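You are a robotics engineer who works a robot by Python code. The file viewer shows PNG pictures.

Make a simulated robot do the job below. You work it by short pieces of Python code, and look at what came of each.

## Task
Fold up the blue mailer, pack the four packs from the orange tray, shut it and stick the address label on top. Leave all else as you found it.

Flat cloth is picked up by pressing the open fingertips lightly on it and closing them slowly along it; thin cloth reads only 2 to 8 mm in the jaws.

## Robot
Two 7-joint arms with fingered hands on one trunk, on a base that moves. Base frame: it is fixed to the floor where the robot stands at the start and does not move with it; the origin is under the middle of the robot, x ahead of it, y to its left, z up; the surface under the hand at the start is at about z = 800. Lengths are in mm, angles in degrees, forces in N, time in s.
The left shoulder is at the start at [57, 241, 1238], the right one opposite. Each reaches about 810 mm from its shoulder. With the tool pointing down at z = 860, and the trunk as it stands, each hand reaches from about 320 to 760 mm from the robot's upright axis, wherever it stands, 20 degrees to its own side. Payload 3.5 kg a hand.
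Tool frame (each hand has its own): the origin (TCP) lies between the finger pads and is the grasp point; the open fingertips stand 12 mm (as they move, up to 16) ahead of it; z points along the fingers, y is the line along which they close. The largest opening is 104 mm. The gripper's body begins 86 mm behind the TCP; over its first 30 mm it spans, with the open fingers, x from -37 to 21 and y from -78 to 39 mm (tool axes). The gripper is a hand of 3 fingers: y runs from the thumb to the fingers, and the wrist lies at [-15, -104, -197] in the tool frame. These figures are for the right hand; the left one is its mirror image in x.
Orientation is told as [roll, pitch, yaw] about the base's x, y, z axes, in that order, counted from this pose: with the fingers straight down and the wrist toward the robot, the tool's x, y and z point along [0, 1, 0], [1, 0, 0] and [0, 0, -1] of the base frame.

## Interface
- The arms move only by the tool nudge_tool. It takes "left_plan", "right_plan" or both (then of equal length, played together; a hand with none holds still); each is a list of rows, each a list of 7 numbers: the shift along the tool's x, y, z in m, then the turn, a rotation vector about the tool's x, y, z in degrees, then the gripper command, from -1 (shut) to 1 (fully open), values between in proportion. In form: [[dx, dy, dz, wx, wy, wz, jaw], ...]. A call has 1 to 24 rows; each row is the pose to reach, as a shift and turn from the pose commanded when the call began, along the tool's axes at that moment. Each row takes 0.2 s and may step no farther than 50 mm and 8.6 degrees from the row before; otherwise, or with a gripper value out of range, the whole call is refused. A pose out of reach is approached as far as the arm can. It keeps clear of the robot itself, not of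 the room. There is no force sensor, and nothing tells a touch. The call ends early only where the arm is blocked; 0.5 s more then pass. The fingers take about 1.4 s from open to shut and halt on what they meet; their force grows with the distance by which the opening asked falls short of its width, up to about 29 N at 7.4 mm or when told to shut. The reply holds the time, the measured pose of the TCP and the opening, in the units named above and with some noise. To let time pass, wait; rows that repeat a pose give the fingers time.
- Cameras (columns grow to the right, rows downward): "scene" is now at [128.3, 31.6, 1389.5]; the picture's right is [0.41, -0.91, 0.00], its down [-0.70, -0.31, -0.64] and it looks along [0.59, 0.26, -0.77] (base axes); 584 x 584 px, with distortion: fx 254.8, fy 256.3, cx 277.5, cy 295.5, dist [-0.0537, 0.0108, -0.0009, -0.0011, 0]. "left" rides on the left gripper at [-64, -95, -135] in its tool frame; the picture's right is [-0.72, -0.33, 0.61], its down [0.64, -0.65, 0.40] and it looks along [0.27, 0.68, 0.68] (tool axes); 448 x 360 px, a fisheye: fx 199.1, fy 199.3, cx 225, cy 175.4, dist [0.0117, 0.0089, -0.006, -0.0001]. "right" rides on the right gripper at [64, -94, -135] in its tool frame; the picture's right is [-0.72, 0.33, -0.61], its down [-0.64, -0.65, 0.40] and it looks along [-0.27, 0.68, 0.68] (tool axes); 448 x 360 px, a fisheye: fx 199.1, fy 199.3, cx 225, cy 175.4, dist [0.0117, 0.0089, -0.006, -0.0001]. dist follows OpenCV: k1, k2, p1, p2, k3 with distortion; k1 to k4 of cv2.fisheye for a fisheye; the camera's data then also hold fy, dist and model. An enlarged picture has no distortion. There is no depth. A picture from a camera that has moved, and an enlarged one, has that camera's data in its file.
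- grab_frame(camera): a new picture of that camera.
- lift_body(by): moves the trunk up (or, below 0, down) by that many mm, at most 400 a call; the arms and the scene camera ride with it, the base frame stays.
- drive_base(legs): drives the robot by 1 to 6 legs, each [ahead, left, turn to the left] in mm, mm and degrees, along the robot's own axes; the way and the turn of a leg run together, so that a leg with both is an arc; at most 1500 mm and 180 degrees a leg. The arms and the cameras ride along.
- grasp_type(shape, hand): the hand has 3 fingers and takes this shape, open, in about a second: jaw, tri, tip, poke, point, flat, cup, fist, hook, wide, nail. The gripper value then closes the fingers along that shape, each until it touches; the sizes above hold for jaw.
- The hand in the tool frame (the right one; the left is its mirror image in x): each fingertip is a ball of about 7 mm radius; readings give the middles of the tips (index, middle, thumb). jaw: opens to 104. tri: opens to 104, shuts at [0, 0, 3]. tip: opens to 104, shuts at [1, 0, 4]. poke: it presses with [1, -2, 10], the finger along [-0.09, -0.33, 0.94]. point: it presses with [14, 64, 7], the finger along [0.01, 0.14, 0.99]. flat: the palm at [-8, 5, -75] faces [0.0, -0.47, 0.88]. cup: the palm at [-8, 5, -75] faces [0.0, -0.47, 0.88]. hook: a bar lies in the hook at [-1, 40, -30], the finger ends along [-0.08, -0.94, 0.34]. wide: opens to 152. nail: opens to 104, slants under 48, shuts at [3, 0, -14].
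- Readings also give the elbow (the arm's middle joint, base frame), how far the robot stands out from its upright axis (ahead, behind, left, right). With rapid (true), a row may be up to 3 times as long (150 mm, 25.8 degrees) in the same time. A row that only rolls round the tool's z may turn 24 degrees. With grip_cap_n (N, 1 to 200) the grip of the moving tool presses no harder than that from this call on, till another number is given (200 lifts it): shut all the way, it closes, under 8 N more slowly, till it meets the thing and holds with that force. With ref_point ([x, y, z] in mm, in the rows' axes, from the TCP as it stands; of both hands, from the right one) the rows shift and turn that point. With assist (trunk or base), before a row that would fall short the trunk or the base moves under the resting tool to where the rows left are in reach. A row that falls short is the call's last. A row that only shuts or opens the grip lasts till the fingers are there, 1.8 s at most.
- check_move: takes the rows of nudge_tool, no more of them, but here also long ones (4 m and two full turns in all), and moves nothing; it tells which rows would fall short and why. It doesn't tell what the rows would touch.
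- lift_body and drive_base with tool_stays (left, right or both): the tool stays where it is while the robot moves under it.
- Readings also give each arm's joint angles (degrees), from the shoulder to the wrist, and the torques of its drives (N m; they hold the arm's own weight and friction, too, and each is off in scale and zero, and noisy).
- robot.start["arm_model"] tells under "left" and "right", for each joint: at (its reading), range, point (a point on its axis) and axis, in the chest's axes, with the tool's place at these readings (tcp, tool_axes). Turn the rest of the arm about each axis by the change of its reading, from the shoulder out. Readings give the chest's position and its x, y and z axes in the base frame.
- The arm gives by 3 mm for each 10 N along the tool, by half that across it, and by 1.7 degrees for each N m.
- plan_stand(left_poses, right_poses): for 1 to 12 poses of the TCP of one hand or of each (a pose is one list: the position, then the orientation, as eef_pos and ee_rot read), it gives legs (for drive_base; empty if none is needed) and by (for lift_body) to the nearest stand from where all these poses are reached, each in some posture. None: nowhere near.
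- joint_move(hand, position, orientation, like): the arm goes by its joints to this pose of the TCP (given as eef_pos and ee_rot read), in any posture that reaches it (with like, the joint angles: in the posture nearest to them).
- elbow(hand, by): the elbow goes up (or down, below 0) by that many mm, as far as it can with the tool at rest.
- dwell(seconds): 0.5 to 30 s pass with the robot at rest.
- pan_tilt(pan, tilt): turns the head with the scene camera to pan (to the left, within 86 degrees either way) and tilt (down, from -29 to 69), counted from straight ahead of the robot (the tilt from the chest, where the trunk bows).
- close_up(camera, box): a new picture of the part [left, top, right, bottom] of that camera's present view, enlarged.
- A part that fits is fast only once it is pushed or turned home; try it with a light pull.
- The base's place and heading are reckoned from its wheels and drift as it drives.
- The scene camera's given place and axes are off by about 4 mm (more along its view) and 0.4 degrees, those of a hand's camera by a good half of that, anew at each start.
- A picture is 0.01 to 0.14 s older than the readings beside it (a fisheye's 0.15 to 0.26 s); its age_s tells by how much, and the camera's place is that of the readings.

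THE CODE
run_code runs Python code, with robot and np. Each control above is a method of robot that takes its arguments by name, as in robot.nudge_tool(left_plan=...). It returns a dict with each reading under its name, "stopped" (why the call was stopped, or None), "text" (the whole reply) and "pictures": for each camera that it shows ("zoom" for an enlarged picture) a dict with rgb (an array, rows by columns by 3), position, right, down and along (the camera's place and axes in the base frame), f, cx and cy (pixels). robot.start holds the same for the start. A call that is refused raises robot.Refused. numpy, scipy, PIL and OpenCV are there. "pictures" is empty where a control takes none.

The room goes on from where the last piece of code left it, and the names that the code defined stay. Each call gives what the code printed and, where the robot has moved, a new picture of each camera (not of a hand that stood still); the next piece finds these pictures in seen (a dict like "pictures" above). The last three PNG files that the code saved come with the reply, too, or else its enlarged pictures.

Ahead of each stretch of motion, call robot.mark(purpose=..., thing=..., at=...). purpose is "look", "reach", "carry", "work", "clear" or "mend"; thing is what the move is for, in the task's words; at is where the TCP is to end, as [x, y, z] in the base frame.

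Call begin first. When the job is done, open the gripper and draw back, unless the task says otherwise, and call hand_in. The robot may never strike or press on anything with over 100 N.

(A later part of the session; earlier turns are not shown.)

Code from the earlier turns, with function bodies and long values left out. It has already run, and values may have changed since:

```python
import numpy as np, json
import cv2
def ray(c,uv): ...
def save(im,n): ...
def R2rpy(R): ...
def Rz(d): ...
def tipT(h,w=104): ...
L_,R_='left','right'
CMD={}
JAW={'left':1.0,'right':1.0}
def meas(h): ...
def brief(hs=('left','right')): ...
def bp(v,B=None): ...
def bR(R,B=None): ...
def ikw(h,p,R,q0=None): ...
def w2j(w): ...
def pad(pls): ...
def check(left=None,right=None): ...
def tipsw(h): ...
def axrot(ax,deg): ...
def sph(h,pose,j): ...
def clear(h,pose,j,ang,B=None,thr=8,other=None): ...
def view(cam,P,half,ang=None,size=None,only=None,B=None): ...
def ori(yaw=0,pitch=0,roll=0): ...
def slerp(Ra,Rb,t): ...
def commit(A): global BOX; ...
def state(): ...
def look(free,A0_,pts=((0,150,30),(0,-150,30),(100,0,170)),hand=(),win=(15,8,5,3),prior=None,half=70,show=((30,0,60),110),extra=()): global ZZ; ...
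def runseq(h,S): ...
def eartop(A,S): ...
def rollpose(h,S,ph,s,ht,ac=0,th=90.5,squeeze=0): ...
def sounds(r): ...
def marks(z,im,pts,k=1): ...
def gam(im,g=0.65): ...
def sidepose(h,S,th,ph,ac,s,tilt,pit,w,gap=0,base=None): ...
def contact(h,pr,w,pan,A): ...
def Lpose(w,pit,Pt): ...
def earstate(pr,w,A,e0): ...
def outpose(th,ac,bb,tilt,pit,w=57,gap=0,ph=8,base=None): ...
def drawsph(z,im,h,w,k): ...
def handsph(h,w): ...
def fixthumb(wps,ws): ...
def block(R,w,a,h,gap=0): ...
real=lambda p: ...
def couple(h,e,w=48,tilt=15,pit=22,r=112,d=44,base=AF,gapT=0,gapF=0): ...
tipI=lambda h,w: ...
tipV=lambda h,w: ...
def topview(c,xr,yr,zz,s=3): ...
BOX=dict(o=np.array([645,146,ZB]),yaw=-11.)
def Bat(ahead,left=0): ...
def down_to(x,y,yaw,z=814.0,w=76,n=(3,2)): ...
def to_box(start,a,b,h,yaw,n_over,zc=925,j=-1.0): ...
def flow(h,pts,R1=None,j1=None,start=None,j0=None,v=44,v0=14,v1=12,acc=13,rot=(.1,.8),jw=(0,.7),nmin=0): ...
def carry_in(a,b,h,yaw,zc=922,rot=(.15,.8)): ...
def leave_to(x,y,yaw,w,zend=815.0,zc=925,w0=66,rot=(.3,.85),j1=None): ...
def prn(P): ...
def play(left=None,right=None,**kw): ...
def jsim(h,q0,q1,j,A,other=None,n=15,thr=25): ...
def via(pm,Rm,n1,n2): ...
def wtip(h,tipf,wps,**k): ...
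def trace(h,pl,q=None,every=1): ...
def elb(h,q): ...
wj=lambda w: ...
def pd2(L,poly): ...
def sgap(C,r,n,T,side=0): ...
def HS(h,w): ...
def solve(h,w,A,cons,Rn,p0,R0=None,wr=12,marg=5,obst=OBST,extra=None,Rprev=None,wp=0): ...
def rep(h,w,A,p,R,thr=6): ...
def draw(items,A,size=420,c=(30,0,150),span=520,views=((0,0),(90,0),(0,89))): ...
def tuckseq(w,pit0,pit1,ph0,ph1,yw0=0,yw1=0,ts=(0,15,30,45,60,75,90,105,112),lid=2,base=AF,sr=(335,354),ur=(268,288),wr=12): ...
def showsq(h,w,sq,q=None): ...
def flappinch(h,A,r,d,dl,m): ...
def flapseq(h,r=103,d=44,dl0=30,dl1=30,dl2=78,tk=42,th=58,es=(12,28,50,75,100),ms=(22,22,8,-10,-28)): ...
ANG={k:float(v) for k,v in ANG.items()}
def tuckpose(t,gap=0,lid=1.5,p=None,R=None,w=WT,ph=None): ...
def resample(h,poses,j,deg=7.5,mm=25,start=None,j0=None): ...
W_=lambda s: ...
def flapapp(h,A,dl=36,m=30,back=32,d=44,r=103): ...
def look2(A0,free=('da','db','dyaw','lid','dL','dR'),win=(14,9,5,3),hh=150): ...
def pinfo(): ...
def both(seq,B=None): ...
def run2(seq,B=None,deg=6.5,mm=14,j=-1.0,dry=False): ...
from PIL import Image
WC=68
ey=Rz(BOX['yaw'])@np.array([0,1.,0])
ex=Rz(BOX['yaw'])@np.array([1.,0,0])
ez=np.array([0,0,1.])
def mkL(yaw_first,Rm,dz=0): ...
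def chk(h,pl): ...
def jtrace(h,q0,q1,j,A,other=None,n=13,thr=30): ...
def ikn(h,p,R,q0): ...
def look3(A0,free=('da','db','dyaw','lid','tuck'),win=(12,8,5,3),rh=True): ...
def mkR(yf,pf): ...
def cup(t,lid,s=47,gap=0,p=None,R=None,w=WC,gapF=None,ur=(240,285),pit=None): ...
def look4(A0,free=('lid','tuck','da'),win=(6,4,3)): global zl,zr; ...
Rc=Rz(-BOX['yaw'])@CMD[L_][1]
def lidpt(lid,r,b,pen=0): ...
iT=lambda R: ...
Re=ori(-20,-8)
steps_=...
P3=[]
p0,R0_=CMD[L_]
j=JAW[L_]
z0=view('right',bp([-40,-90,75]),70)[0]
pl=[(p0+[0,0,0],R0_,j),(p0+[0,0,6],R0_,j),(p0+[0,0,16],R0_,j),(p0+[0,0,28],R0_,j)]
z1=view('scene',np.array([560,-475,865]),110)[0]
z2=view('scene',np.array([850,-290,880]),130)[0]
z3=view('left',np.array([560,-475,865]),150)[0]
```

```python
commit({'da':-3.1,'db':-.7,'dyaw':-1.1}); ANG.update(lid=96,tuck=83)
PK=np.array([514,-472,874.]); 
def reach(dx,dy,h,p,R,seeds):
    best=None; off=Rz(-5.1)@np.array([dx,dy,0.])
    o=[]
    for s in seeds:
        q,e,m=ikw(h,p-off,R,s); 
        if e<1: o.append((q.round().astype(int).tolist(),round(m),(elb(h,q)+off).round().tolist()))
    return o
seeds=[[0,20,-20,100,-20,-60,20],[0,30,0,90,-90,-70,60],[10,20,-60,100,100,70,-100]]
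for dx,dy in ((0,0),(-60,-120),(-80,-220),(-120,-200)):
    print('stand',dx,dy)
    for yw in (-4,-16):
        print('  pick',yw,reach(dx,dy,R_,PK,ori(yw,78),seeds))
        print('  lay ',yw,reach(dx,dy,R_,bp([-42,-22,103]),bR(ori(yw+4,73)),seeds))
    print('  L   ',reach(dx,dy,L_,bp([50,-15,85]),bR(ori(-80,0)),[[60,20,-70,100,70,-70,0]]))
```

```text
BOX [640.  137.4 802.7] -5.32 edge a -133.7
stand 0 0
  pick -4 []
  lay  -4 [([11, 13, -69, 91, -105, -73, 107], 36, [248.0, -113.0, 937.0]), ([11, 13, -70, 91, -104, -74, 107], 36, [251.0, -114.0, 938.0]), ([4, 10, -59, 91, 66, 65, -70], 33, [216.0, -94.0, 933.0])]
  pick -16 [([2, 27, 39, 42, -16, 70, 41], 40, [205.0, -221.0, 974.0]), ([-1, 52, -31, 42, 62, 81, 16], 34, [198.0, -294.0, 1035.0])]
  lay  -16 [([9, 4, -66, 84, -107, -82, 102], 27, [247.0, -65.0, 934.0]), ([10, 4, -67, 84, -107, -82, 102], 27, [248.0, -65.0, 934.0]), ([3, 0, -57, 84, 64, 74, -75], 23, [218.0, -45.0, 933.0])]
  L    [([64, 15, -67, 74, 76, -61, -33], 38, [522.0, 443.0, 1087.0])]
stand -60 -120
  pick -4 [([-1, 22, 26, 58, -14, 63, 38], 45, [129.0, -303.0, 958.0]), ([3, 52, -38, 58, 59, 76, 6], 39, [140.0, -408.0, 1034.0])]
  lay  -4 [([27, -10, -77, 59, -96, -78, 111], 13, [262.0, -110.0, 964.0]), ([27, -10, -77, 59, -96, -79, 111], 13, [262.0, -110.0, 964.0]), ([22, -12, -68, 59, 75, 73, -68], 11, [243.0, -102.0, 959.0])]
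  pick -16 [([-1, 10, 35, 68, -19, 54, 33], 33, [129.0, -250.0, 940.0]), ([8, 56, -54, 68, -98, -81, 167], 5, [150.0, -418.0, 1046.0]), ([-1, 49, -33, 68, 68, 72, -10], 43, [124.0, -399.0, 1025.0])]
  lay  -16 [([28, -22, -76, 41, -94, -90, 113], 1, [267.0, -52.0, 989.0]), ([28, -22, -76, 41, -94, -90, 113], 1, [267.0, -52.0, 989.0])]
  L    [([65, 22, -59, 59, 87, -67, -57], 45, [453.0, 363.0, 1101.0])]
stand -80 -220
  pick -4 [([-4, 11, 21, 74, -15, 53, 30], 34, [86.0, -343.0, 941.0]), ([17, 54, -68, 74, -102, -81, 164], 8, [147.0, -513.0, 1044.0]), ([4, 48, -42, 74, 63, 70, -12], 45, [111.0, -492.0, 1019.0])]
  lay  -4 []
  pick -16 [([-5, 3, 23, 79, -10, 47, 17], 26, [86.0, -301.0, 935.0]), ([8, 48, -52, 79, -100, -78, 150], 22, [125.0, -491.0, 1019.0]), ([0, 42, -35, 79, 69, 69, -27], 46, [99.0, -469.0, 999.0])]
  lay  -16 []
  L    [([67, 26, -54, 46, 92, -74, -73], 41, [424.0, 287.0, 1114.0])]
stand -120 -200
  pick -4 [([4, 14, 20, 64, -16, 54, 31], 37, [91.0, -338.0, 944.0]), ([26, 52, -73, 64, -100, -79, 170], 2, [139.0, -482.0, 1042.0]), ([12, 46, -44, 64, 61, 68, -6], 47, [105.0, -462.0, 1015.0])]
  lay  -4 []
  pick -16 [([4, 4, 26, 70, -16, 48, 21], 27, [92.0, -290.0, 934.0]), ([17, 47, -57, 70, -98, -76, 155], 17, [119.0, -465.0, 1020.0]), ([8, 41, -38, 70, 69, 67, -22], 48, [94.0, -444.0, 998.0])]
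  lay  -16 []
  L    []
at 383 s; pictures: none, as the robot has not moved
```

```python
RP=ori(-17,80); PP=np.array([512.,-470,874.])-RP[:,2]*45
def world_clear(h,p,R,j):
    nm,C,rr=sph(h,(p,R),j); o=[]
    d={'printer':prn(C)-rr,'label':np.linalg.norm(np.maximum(np.maximum(np.array([500,-517,873])-C,C-np.array([618,-433,875])),0),axis=1)-rr,'wall':C[:,1]+560-rr,
       'bench':np.hypot(np.maximum(505-C[:,0],0),np.maximum(C[:,2]-816,0))-rr,'poster':np.hypot(np.maximum(830-C[:,0],0),np.maximum(C[:,1]+130,0))-rr}
    return [f'{k}:{nm[v.argmin()]} {v.min():.0f}' for k,v in d.items() if v.min()<30]
p0,R0_=CMD[R_]
plL=flow(L_,[bp([-45,-20,150]),bp([0,60,175]),bp([45,110,160])],bR(ori(-80,0)),w2j(20),v0=12,v1=12,rot=(.1,1))
def mkP(yf,k1):
    wp=[(p0+ex*14-ey*14+ez*22,R0_,102),(p0+ex*14-ey*50+ez*70,slerp(R0_,RP,.08),90),([640,-150,955],Rz(yf)@slerp(R0_,RP,k1),65),([530,-290,945],Rz(yf*.6)@slerp(R0_,RP,.7),45),([462,-410,905],slerp(R0_,RP,.95),40),(PP,RP,40)]
    return resample(R_,[(np.array(p,float),R) for p,R,w in wp],[w2j(w) for p,R,w in wp],deg=8.2,mm=40)
for yf in (-20,-10,0,10,20):
    for k1 in (.3,.45):
        pl=mkP(yf,k1); print(yf,k1,len(pl),chk(R_,pl+[(PP+RP[:,2]*45,RP,0)]))
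```

```text
-20 0.3 16 (row 15: joint 7 at its end (1 is at the shoulder); short by 18.0 mm a
-20 0.45 18 (row 17: joint 7 at its end (1 is at the shoulder); short by 20.0 mm a
-10 0.3 16 (row 15: joint 7 at its end (1 is at the shoulder); short by 23.0 mm a
-10 0.45 17 (row 16: joint 7 at its end (1 is at the shoulder); short by 22.0 mm a
0 0.3 16 (row 15: joint 7 at its end (1 is at the shoulder); short by 23.0 mm a
0 0.45 17 (row 16: joint 7 at its end (1 is at the shoulder); short by 22.0 mm a
10 0.3 16 (row 15: joint 7 at its end (1 is at the shoulder); short by 20.0 mm a
10 0.45 16 (row 15: joint 7 at its end (1 is at the shoulder); short by 23.0 mm a
20 0.3 17 ok
20 0.45 16 ok
at 383 s; pictures: scene
```

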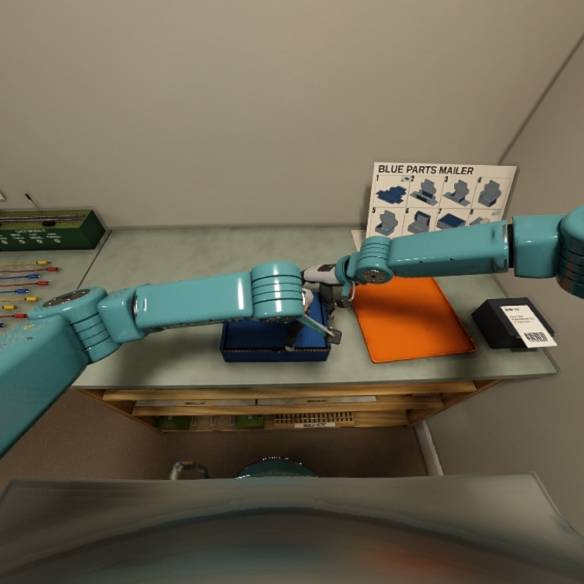

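```python
lay=[(PP+RP[:,2]*45,RP,0),(np.array([500,-460,930.]),RP,0),(np.array([540,-200,940.]),RP,0),(bp([-42,-22,140]),bR(ori(-13,73)),0),(bp([-42,-22,103]),bR(ori(-13,73)),0)]
for yf,k1 in ((17,.4),(20,.4),(25,.4),(30,.4),(25,.3),(25,.5)):
    pl=mkP(yf,k1); print(yf,k1,len(pl),chk(R_,pl+lay))
plR=mkP(25,.4)
pls,n=pad({L_:plL,R_:plR})
for a,b in zip(pls[L_],pls[R_]): print(b[0].round(),world_clear(R_,*b),clear(R_,b[:2],b[2],ANG,thr=12,other=a),clear(L_,a[:2],a[2],ANG,thr=12))
check(plL,plR)
```

```text
17 0.4 16 ok
20 0.4 16 ok
25 0.4 16 ok
30 0.4 17 ok
25 0.3 17 (row 20: joint 2, 6 at its end (1 is at the shoulder); short by 30.0 m
25 0.5 17 ok
[701.  16. 891.] [] [] []
[699.  -8. 926.] [] [] []
[693. -38. 939.] [] [] []
[679. -75. 947.] [] [] []
[ 660. -114.  953.] [] [] []
[ 640. -150.  955.] [] [] []
[ 618. -183.  954.] [] [] []
[ 592. -215.  953.] [] [] []
[ 565. -245.  950.] [] [] []
[ 540. -276.  947.] [] [] []
[ 519. -305.  943.] [] [] []
[ 498. -333.  935.] [] [] []
[ 478. -361.  925.] [] [] []
[ 465. -389.  914.] [] [] []
[ 462. -421.  900.] [] [] []
[ 470. -457.  882.] [] [] []
left steps [32.7  7.6] 16
right steps [43.6  8.2] 16
every row is in reach
left fingertips at the last pose, as now bent (base frame): [[692.0, 201.0, 958.0], [709.0, 203.0, 958.0], [691.0, 284.0, 959.0]]
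right fingertips at the last pose, as now bent (base frame): [[484.0, -456.0, 938.0], [480.0, -473.0, 938.0], [462.0, -455.0, 824.0]]
at 383 s; pictures: scene
```

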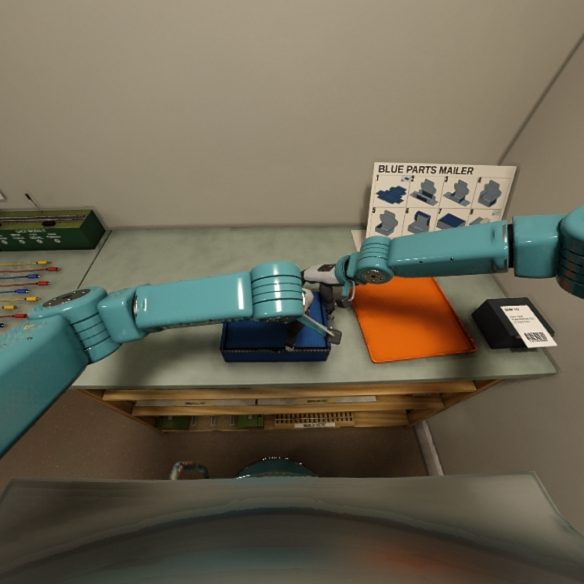

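```python
plR=mkP(22,.42); plR=[(p0+ex*6-ey*5+ez*6,R0_,JAW[R_])]+plR[:-1]+[(plR[-1][0]*.7+plR[-2][0]*.3,slerp(plR[-2][1],RP,.8),w2j(40)),plR[-1]]
print(chk(R_,plR+lay))
robot.mark(purpose='reach',thing='address label',at=[512,-470,874])
r=play(plL,plR); brief((L_,R_))
zs=view('scene',np.array([540,-470,870]),100)[0]; zr=view('right',np.array([530,-472,870]),70)[0]
save(np.hstack([cv2.resize(z['rgb'],(800,800)) for z in (zs,zr)]),'a.png')
```

```text
ok
left pos [694.7 242.4 963.5] rot [-0.2, -0.4, -85.3] w 19.8 err [-0.3 -0.3  0.8] [-0.4  0.2  0. ] q [71, 37, -66, 89, 91, -66, -37]
right pos [ 470.1 -458.9  881.6] rot [-0.8, -80.2, -16.4] w 39.8 err [ 0.5 -1.9 -0.2] [-0.2 -0.2 -0.2] q [24, 62, -104, 52, 112, 108, 10]
t 387.6 stopped None
at 388 s; pictures: scene, right, left, a.png
```

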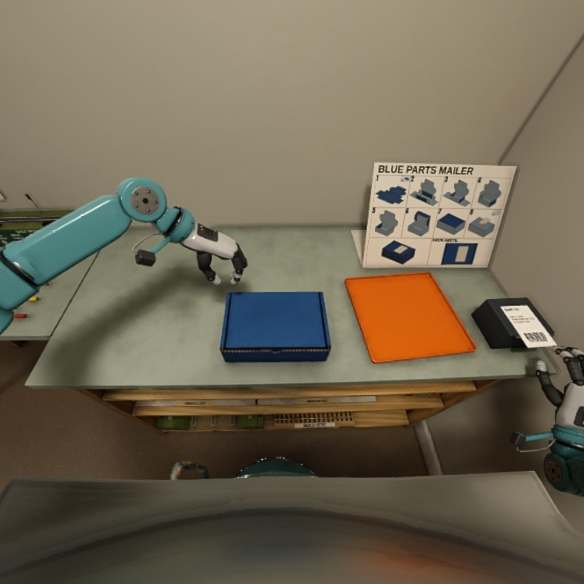

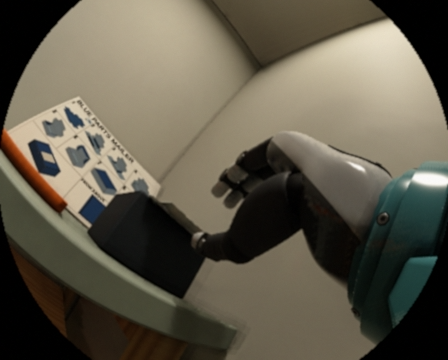

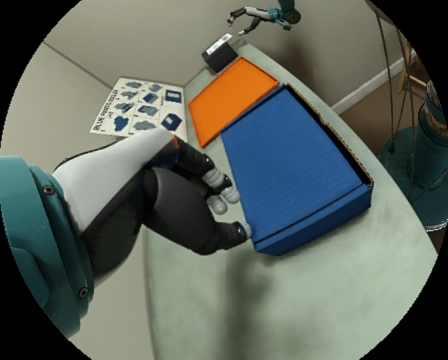

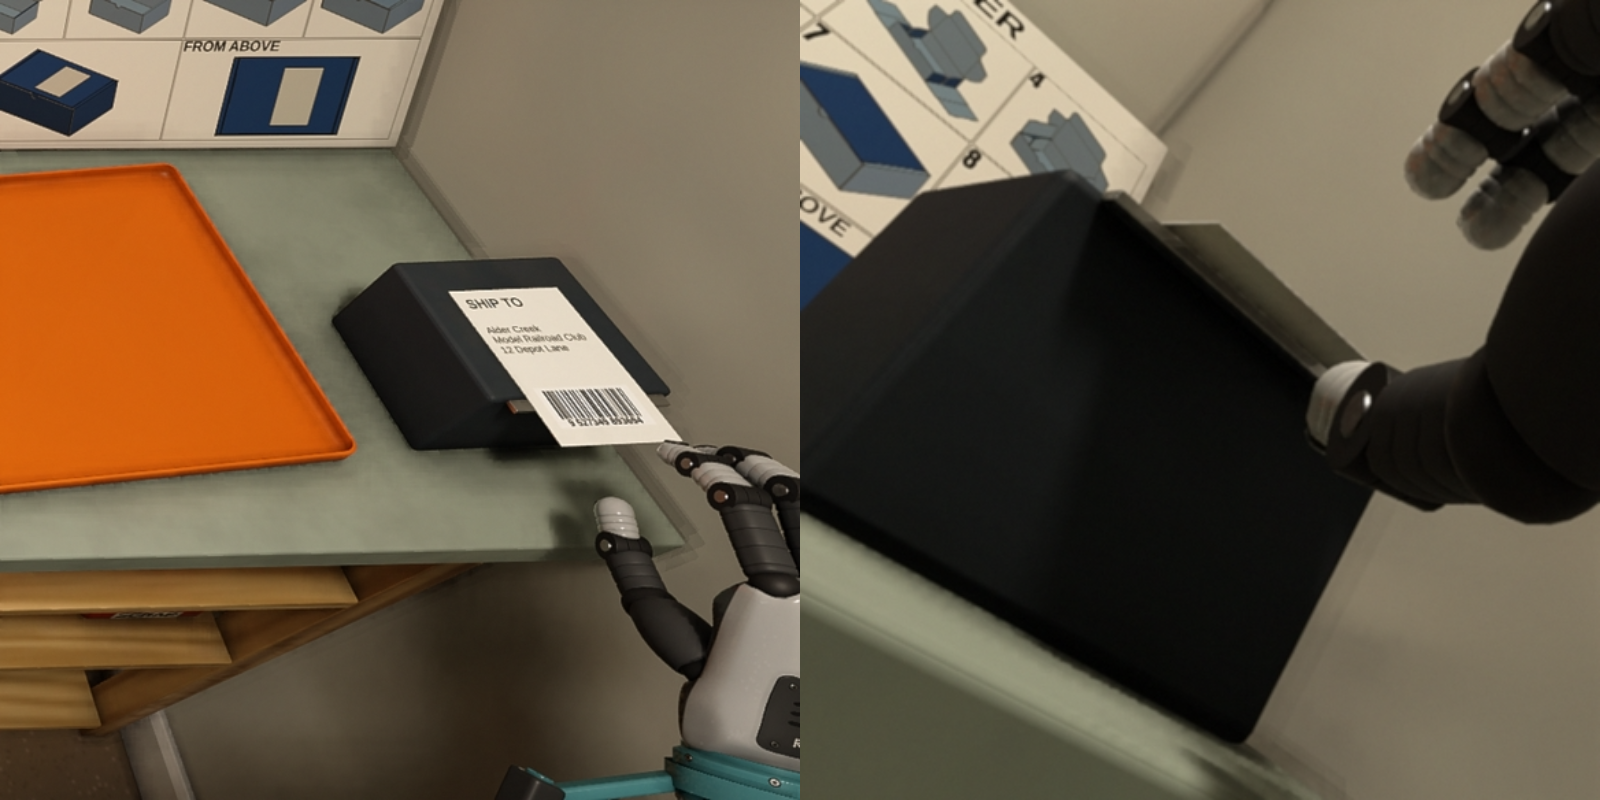

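```python
print(zs['rgb'].shape,zr['rgb'].shape)
sc=lambda z,u,v:((u+.5)*z['rgb'].shape[1]/800-.5,(v+.5)*z['rgb'].shape[0]/800-.5)
def tri2(*cu):
    A_=np.zeros((3,3)); b=np.zeros(3); L=[]
    for c,uv in cu:
        d=ray(c,[uv])[0]; o=np.array(c['position']); M=np.eye(3)-np.outer(d,d); A_+=M; b+=M@o; L.append((M,o))
    P=np.linalg.solve(A_,b); return P.round(1),[round(float(np.linalg.norm(M@(P-o))),1) for M,o in L]
FL=tri2((zs,sc(zs,557,446)),(zr,sc(zr,420,224))); print('FL',FL)
print('lip',tri2((zs,sc(zs,514,410)),(zr,sc(zr,314,191))))
print('printer corner',tri2((zs,sc(zs,470,402)),(zr,sc(zr,268,170))))
def onplane(c,uv,z):
    d=ray(c,[uv])[0]; o=np.array(c['position']); return (o+d*(z-o[2])/d[2]).round(1)
for nm,uv in (('BL',(449,291)),('BR',(558,288)),('FL',(557,446)),('FR',(685,441))): print(nm,onplane(zs,sc(zs,*uv),FL[0][2]))
print('front edge from hand cam',[onplane(zr,sc(zr,*uv),FL[0][2]) for uv in ((420,224),(566,358),(366,224))])
print('tips seen',tri2((zs,sc(zs,612,511)),(zr,sc(zr,540,400))),tipsw(R_).round(1))
```

```text
(584, 584, 3) (448, 448, 3)
FL (array([ 503.6, -432. ,  874.6]), [2.6, 2.6])
lip (array([ 529.3, -421.4,  874.6]), [1.4, 1.4])
printer corner (array([ 538.2, -409.5,  870.5]), [6.6, 6.6])
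BL [ 618.4 -438.4  874.6]
BR [ 613.7 -514.3  874.6]
FL [ 504.4 -428.6  874.6]
FR [ 500.1 -508.5  874.6]
front edge from hand cam [array([ 498.6, -431.9,  874.6]), array([ 496. , -477.9,  874.6]), array([ 519.4, -432.2,  874.6])]
tips seen (array([ 468.8, -454.6,  854.8]), [0.6, 0.6]) [[ 479.9 -455.7  907.6]
 [ 475.4 -471.6  907.1]
 [ 468.6 -458.4  854. ]]
at 388 s; pictures: none, as the robot has not moved
```

```python
PK=np.array([515.,-470.5,874.6])-3*RP[:,2]
pl=[(PP*.7+PK*.3,RP,w2j(32)),(PP*.25+PK*.75,RP,w2j(24)),(PK,RP,w2j(18)),(PK,RP,-1.0)]
r=play(right=pl,grip_cap_n=12); brief((R_,)); print(r['right_fingertips'])
def lab(P,hs=90,hr=70):
    global zs,zr
    zs=view('scene',np.array(P,float),hs)[0]; zr=view('right',np.array(P,float),hr)[0]
    save(np.hstack([cv2.resize(z['rgb'],(750,750)) for z in (zs,zr)]),'a.png')
lab([545,-470,874])
```

```text
right pos [ 512.8 -469.3  875.5] rot [-0.7, -80.1, -16.5] w 0.0 err [0.6 0.3 0.4] [-0.1 -0.1 -0.2] q [27, 57, -102, 40, 112, 101, 14]
t 390.3 stopped None
[[6.2, 6.6, 4.2], [-11.4, 7.3, 3.5], [0.3, -6.9, 3.5]]
at 390 s; pictures: scene, right, a.png
```

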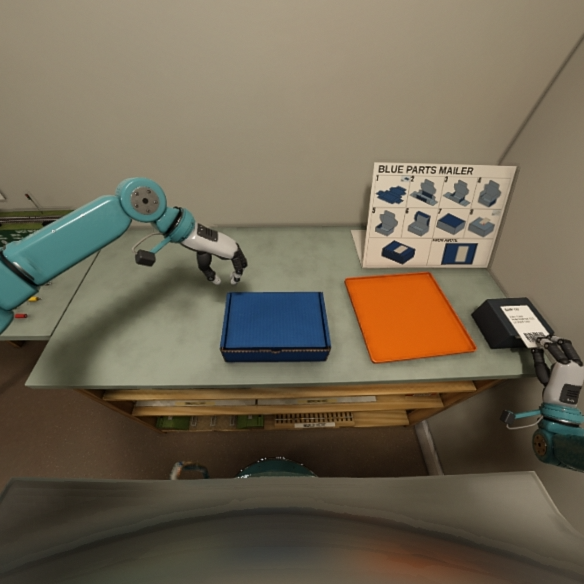

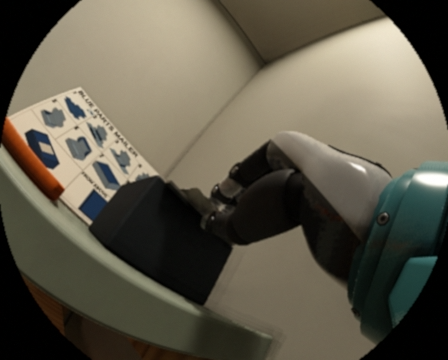

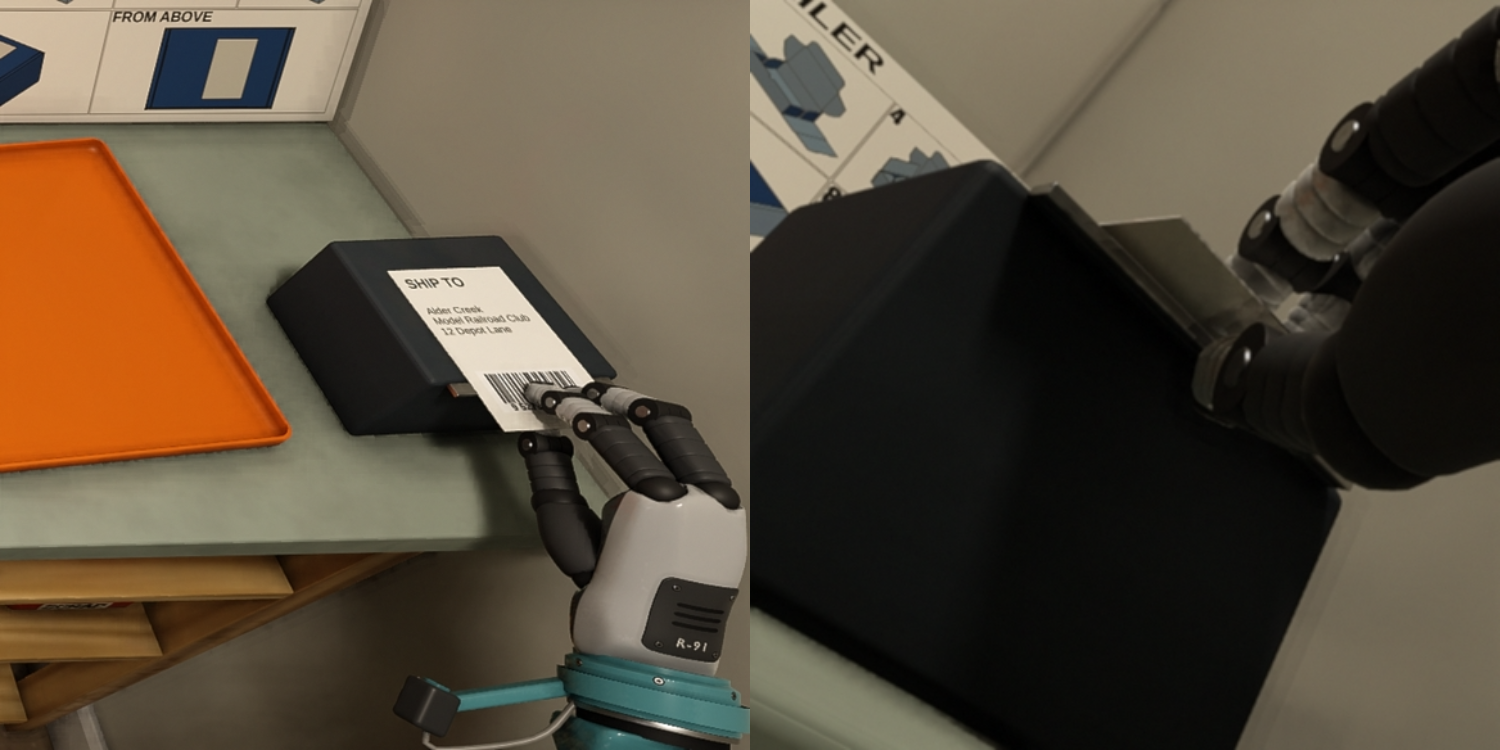

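```python
robot.mark(purpose='work',thing='address label: peel it off the printer',at=[515,-470,900])
pl=[(PK+[0,0,4],RP,-1.),(PK+[.6,0,12],RP,-1.),(PK+[2,0,22],RP,-1.)]
r=play(right=pl); brief((R_,)); print(r['right_fingertips'])
lab([550,-470,884])
```

```text
right pos [ 513.8 -470.6  896.9] rot [-0.6, -80.1, -16.6] w 0.1 err [-0.4 -1.  -0.2] [-0.1 -0.1 -0.2] q [29, 63, -102, 51, 109, 101, 10]
t 391.3 stopped None
[[5.5, 4.6, 4.2], [-11.8, 5.6, 3.1], [0.7, -5.1, 2.2]]
at 391 s; pictures: scene, right, a.png
```

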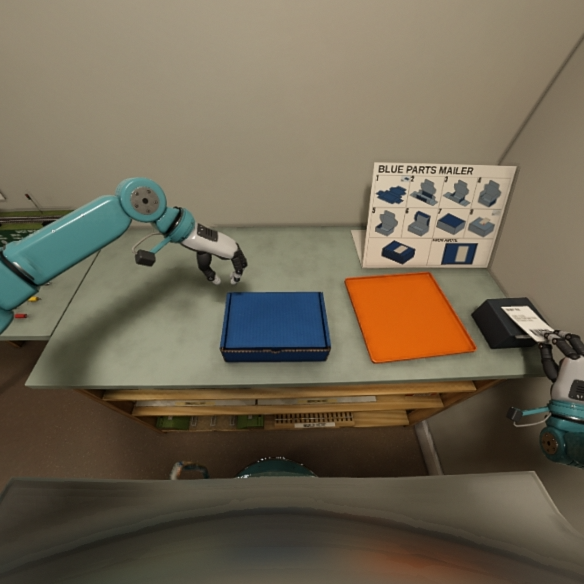

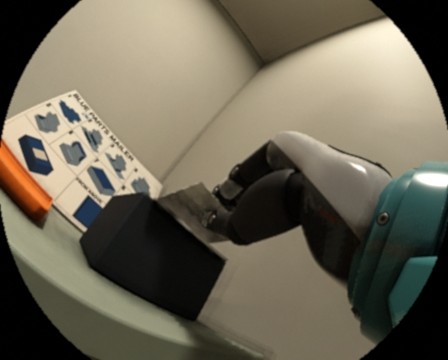

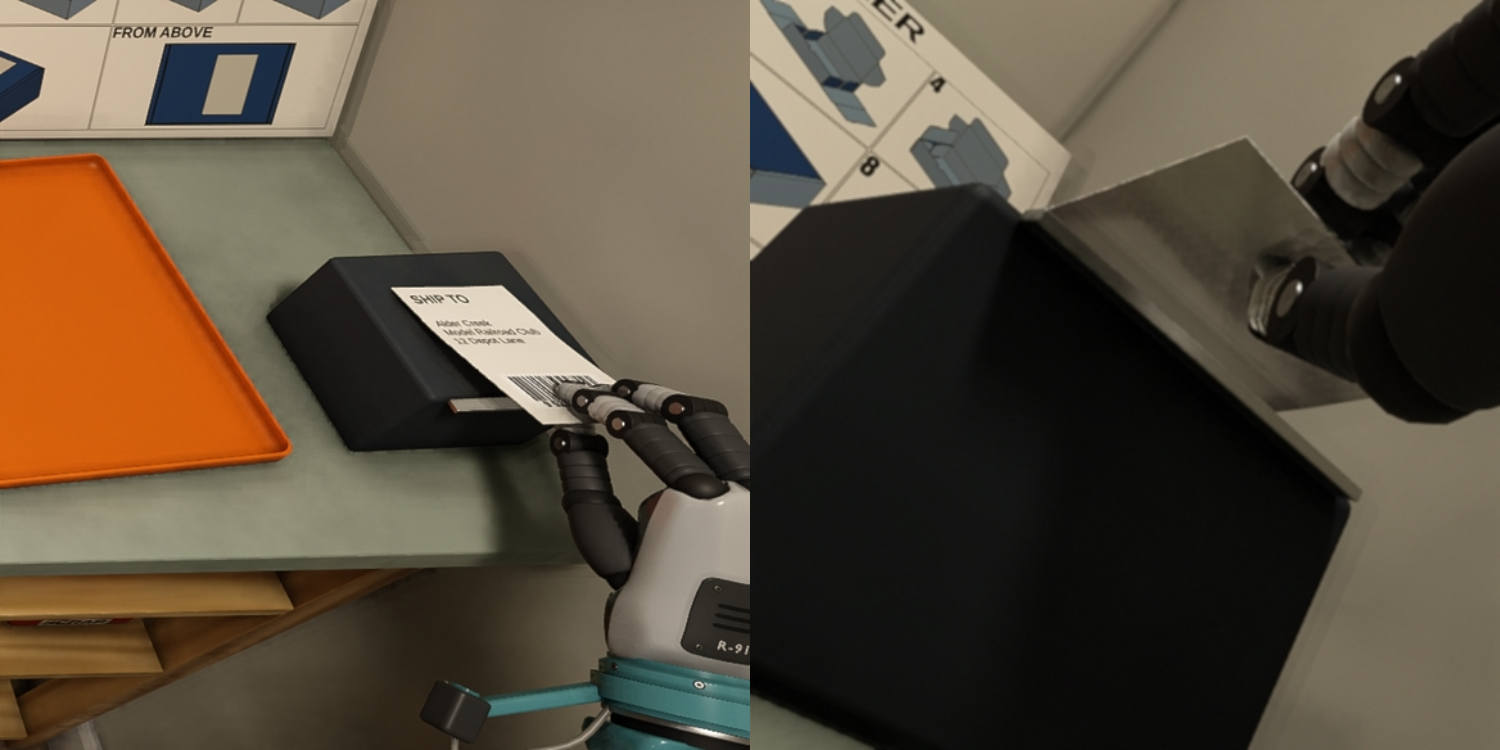

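```python
pl=[(PK+[4.5,0,31],RP,-1.),(PK+[8,0,42],RP,-1.),(PK+[12,0,53],RP,-1.)]
r=play(right=pl); brief((R_,)); print(r['right_fingertips'])
lab([560,-470,900])
```

```text
right pos [ 525.6 -470.9  926.9] rot [-0.4, -80.0, -16.4] w 0.1 err [ 1.4 -1.3 -1.2] [-0.1  0.   0.2] q [35, 70, -105, 62, 108, 100, 6]
t 392.4 stopped None
[[5.5, 4.6, 4.2], [-11.8, 5.6, 3.1], [0.7, -5.1, 2.2]]
at 392 s; pictures: scene, right, a.png
```

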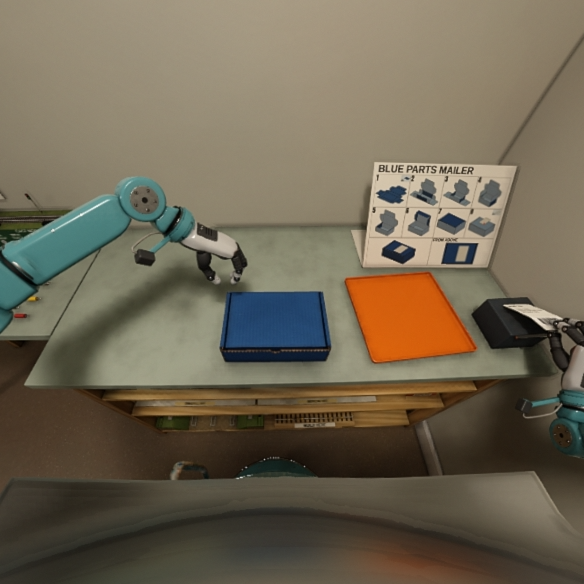

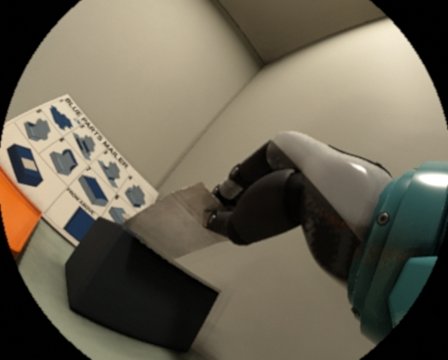

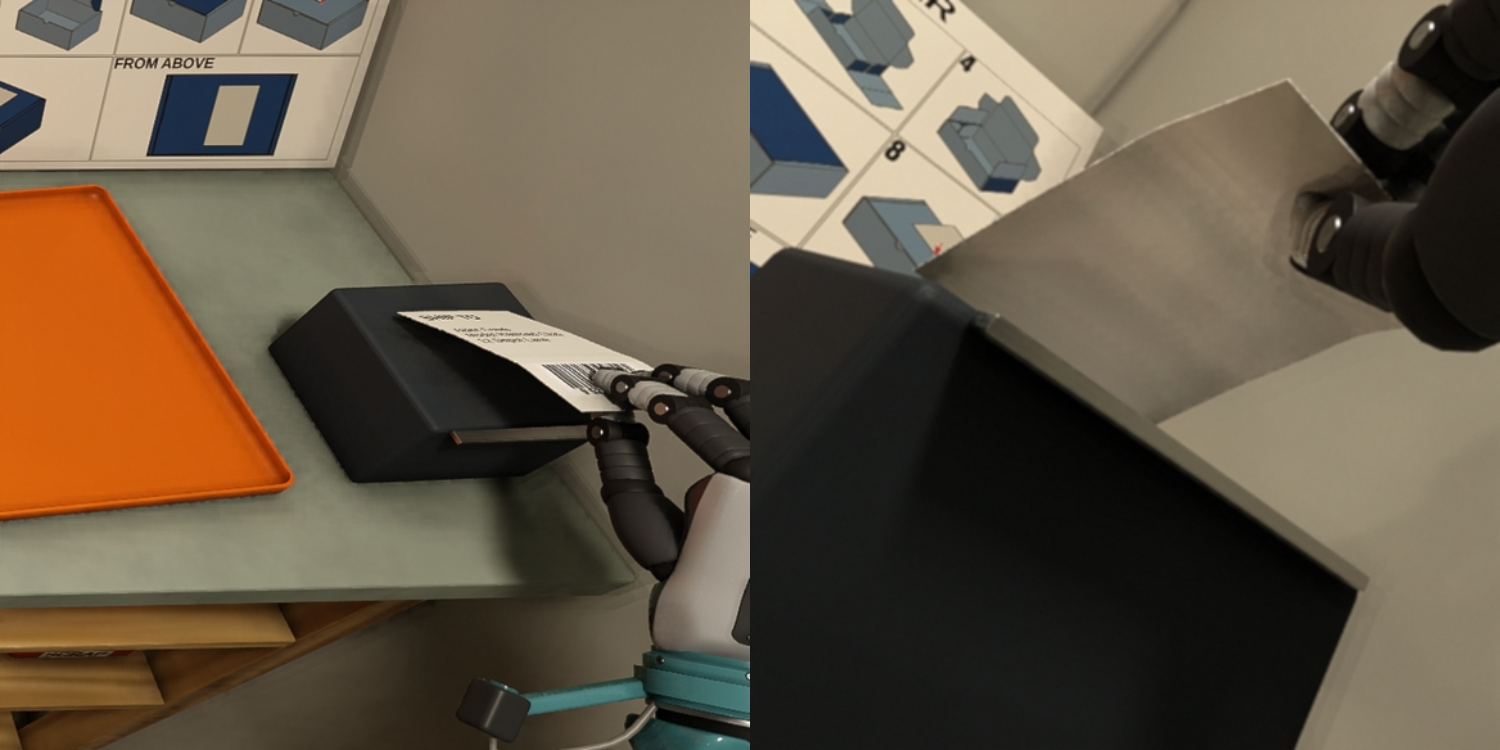

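```python
sc=lambda z,u,v,n=750:((u+.5)*z['rgb'].shape[1]/n-.5,(v+.5)*z['rgb'].shape[0]/n-.5)
print('BL',tri2((zs,sc(zs,398,312)),(zr,sc(zr,166,268))),'FL',tri2((zs,sc(zs,582,412)),(zr,sc(zr,538,79))))
pl=[(PK+[15,1,63],RP,-1.),(PK+[19,4,76],RP,-1.)]
r=play(right=pl); brief((R_,))
lab([570,-466,920])
```

```text
BL (array([ 616.5, -437.1,  883.7]), [1.2, 1.2]) FL (array([ 514.4, -433.1,  932.8]), [1.3, 1.3])
right pos [ 532.3 -464.7  949.6] rot [-0.2, -80.0, -16.6] w 0.1 err [ 1.1  0.9 -1.5] [-0.   0.   0.2] q [38, 75, -104, 69, 105, 98, 2]
t 393.2 stopped None
at 393 s; pictures: scene, right, a.png
```

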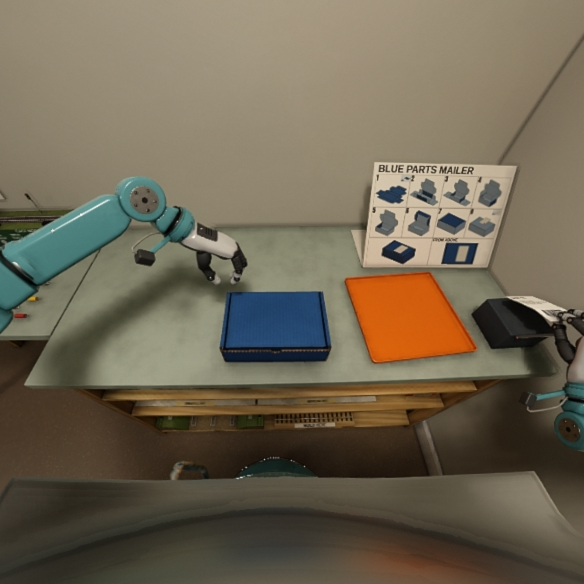

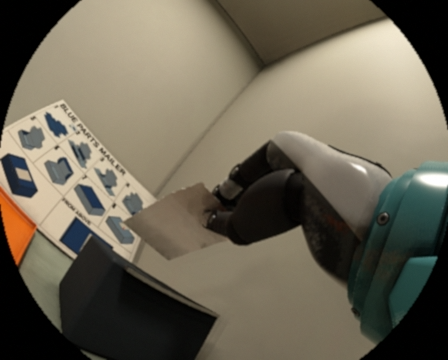

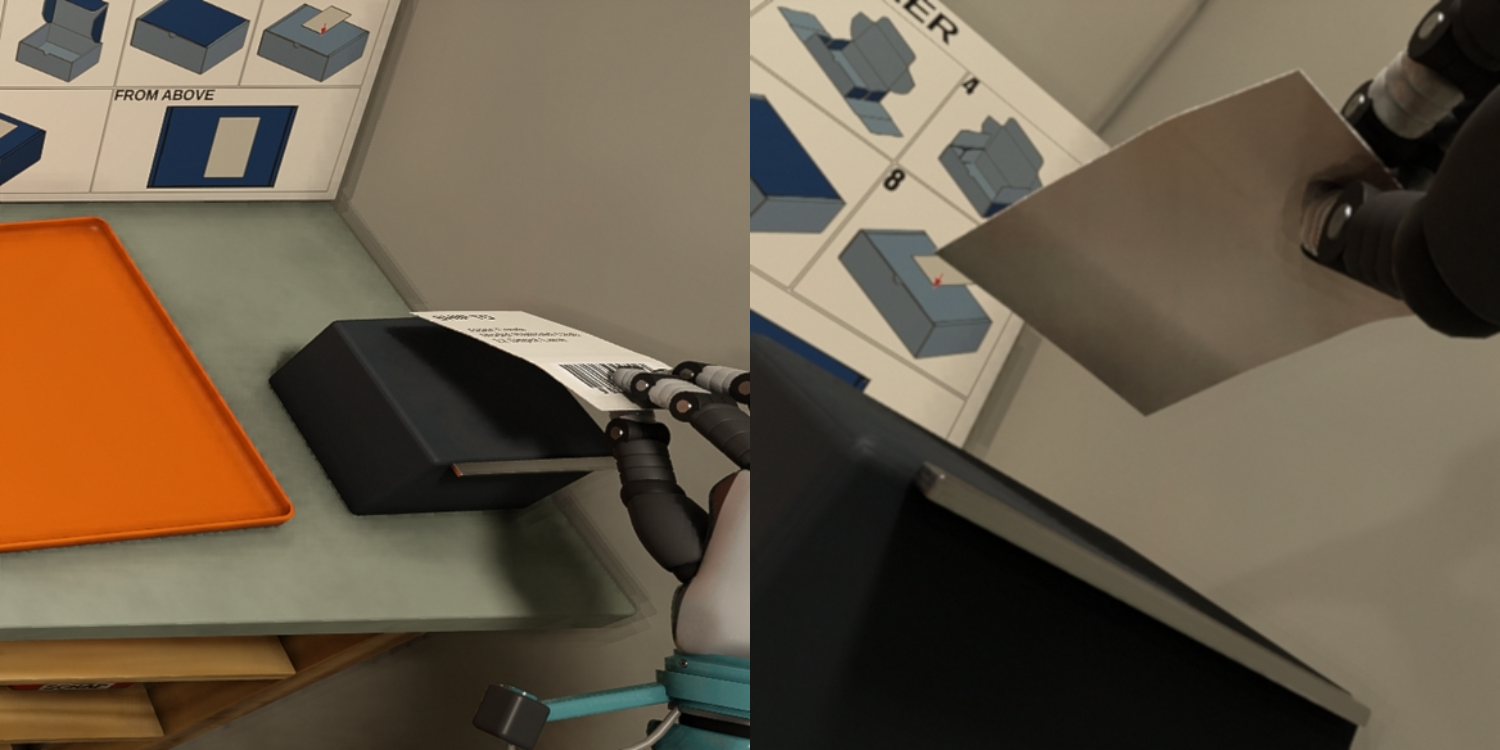

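```python
cs={'BL':((410,312),(185,252)),'BR':((520,311),(397,414)),'FL':((608,410),(548,70))}
pm,Rm_=meas(R_) if 'meas' in globals() else CMD[R_]
LT={}
for k,(a,b) in cs.items():
    P,res=tri2((zs,sc(zs,*a)),(zr,sc(zr,*b))); LT[k]=Rm_.T@(P-pm); print(k,P,res,LT[k].round(1))
A=look(('da','db','dyaw','lid','back','front'),{**ANG},pts=((0,0,60),),hand=(('left',(0,0,70),130),),show=((0,0,70),130),half=150,win=(8,5,3))
zb=view('scene',bp([0,0,74]),130)[0]; o=BOX['o']
tv=topview(zb,(o[0]-110,o[0]+110),(o[1]-150,o[1]+150),877,s=3)
zp=view('scene',np.array([852,-362,822]),55)[0]
save(np.hstack([gam(tv),cv2.resize(zp['rgb'],(660,660))]),'b.png')
```

```text
BL [ 625.4 -433.   906.6] [1.1, 1.1] [ 57.3 -28.4  86.2]
BR [ 621.2 -508.   903.6] [1.6, 1.6] [-15.7 -28.4 104.1]
FL [ 522.6 -430.   955.7] [0.3, 0.3] [ 30.4   2.7 -20.1]
{'da': '-0.5±0.4', 'db': '-0.1±0.3', 'dyaw': '-1.1±0.2', 'lid': '95.6±15.0', 'back': '101.3±3.9', 'front': '85.4±0.4'} [(45, 0.67), (37, 0.67)]
at 393 s; pictures: a.png, b.png
```

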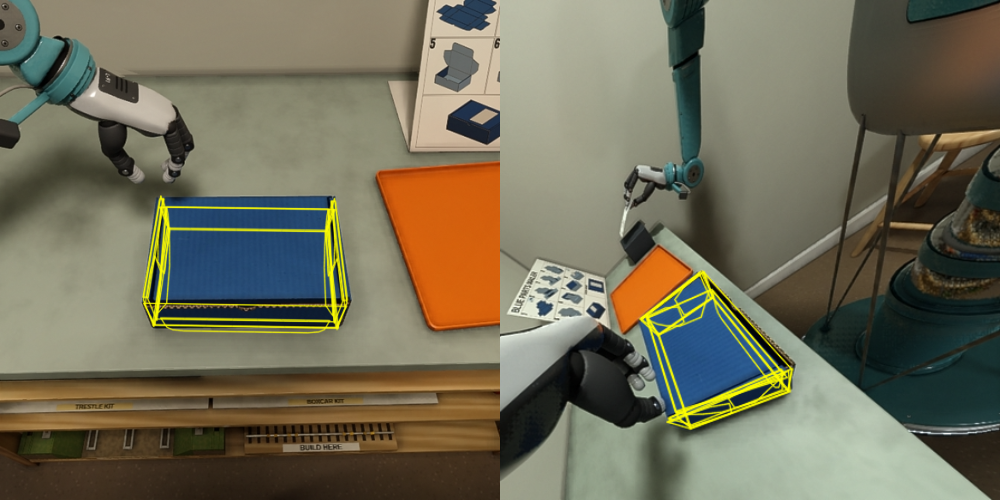

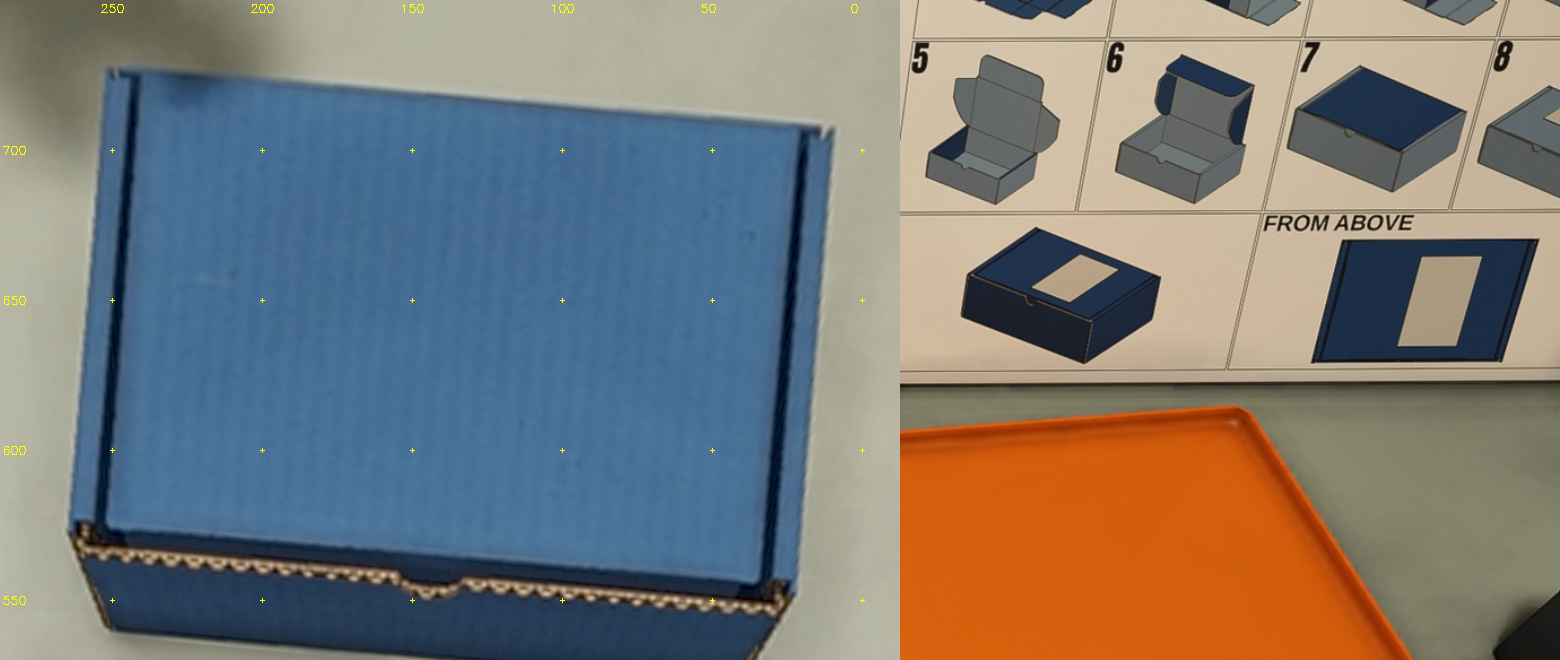

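```python
Hm=cv2.getPerspectiveTransform(np.float32([(1342,240),(1539,239),(1503,361),(1312,362)]),np.float32([(77.5,121),(77.5,-121),(-77.5,-121),(-77.5,121)]))
lc=cv2.perspectiveTransform(np.float32([[(1422,257),(1482,256),(1456,346),(1397,346)]]),Hm)[0]; print(lc.round(1),lc.mean(0).round(1))
BOX=dict(o=np.array([638.0,136.9,802.7]),yaw=-4.8); ANG.update(lid=96,back=85,front=85,tuck=83)
LIDC=np.array([641.,136.6,877.]); u_=Rz(-4.8)@np.array([1.,0,0]); v_=Rz(-4.8)@np.array([0,1.,0])
TGT=LIDC+v_*lc.mean(0)[1]+u_*0; FAR=TGT+u_*57; print(TGT,FAR)
farT=(LT['BL']+LT['BR'])/2
RL0=Rz(-4.8+3.2)@CMD[R_][1]; PH=FAR+ez*14-RL0@farT; print(PH,R2rpy(RL0))
p0=CMD[R_][0]
pl=flow(R_,[p0+[8,60,10],np.array([570,-150,968.]),PH+[0,-55,20],PH],RL0,-1.0,j0=-1.0,v=38,v0=8,v1=6,acc=9)
for p,R,j in pl: print(p.round(),(p+R@farT).round(),clear(R_,(p,R),j,ANG,thr=25,other=(*CMD[L_],JAW[L_])))
RL1=axrot(v_,10)@RL0; P1=FAR-u_*96+ez*28-RL1@np.array([0,0,3.]); P1=P1+v_*((PH-FAR)@v_-(P1-FAR)@v_)
print(P1,R2rpy(RL1),clear(R_,(P1,RL1),-1,ANG,thr=25),clear(R_,(P1,RL1),w2j(10),ANG,thr=25))
print(chk(R_,pl+[(P1,RL1,-1.),(P1-RL1[:,2]*50,RL1,-1.)]))
```

```text
[[ 55.9  17. ]
 [ 56.8 -56.8]
 [-57.6 -56. ]
 [-57.2  18.6]] [ -0.5 -19.3]
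[639.38617497 117.38147026 877.        ] [696.18626794 112.61183319 877.        ]
[605.40525419 121.24658827 935.48751001] [-3.18055468e-15 -8.00000000e+01 -1.86000000e+01]
[ 532. -458.  953.] [ 623. -464.  908.] []
[ 534. -442.  956.] [ 625. -448.  911.] []
[ 538. -418.  960.] [ 629. -424.  916.] []
[ 542. -384.  962.] [ 633. -391.  918.] []
[ 546. -348.  964.] [ 637. -355.  919.] []
[ 550. -312.  965.] [ 641. -318.  921.] []
[ 555. -275.  966.] [ 645. -282.  922.] []
[ 559. -239.  967.] [ 650. -246.  923.] []
[ 563. -202.  968.] [ 654. -210.  923.] []
[ 568. -166.  968.] [ 659. -174.  923.] []
[ 573. -130.  968.] [ 664. -138.  923.] []
[580. -94. 967.] [ 671. -102.  923.] []
[588. -58. 966.] [679. -66. 921.] []
[595. -22. 964.] [686. -31. 919.] []
[601.  14. 961.] [692.   5. 916.] []
[605.  50. 957.] [696.  41. 913.] []
[605.  81. 952.] [696.  73. 908.] []
[605. 103. 944.] [696.  94. 899.] []
[605. 116. 938.] [696. 107. 893.] []
[605. 121. 935.] [696. 113. 891.] []
[597.88181055 121.87834948 906.01125144] [ -7.00539386 -70.1463257  -11.80539386] ['front:th 7', 'lid:th 9', 'tuck:th 11'] ['front:th 5', 'lid:th 6', 'tuck:th 7']
ok
at 393 s; pictures: scene
```

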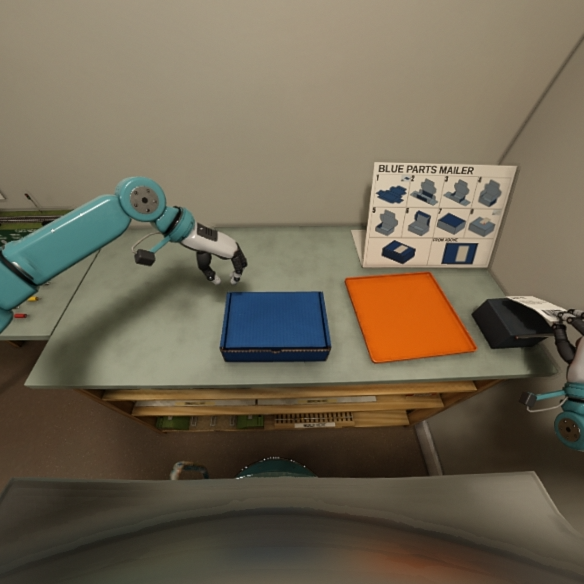

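```python
robot.mark(purpose='carry',thing='address label',at=list(np.round(P1)))
r=play(right=pl); brief((R_,))
zs=view('scene',TGT+ez*20,110)[0]; zr=view('right',TGT+ez*25+u_*10,75)[0]; zl=view('left',TGT+ez*20,90)[0]
save(np.hstack([cv2.resize(z['rgb'],(580,580)) for z in (zs,zr,zl)]),'a.png')
```

```text
right pos [607.4 122.  935.8] rot [0.5, -80.0, -18.9] w 0.1 err [2.  0.8 0.3] [ 0.1 -0.   0.2] q [26, 6, -86, 81, 86, 99, -81]
t 397.5 stopped None
at 397 s; pictures: scene, right, a.png
```

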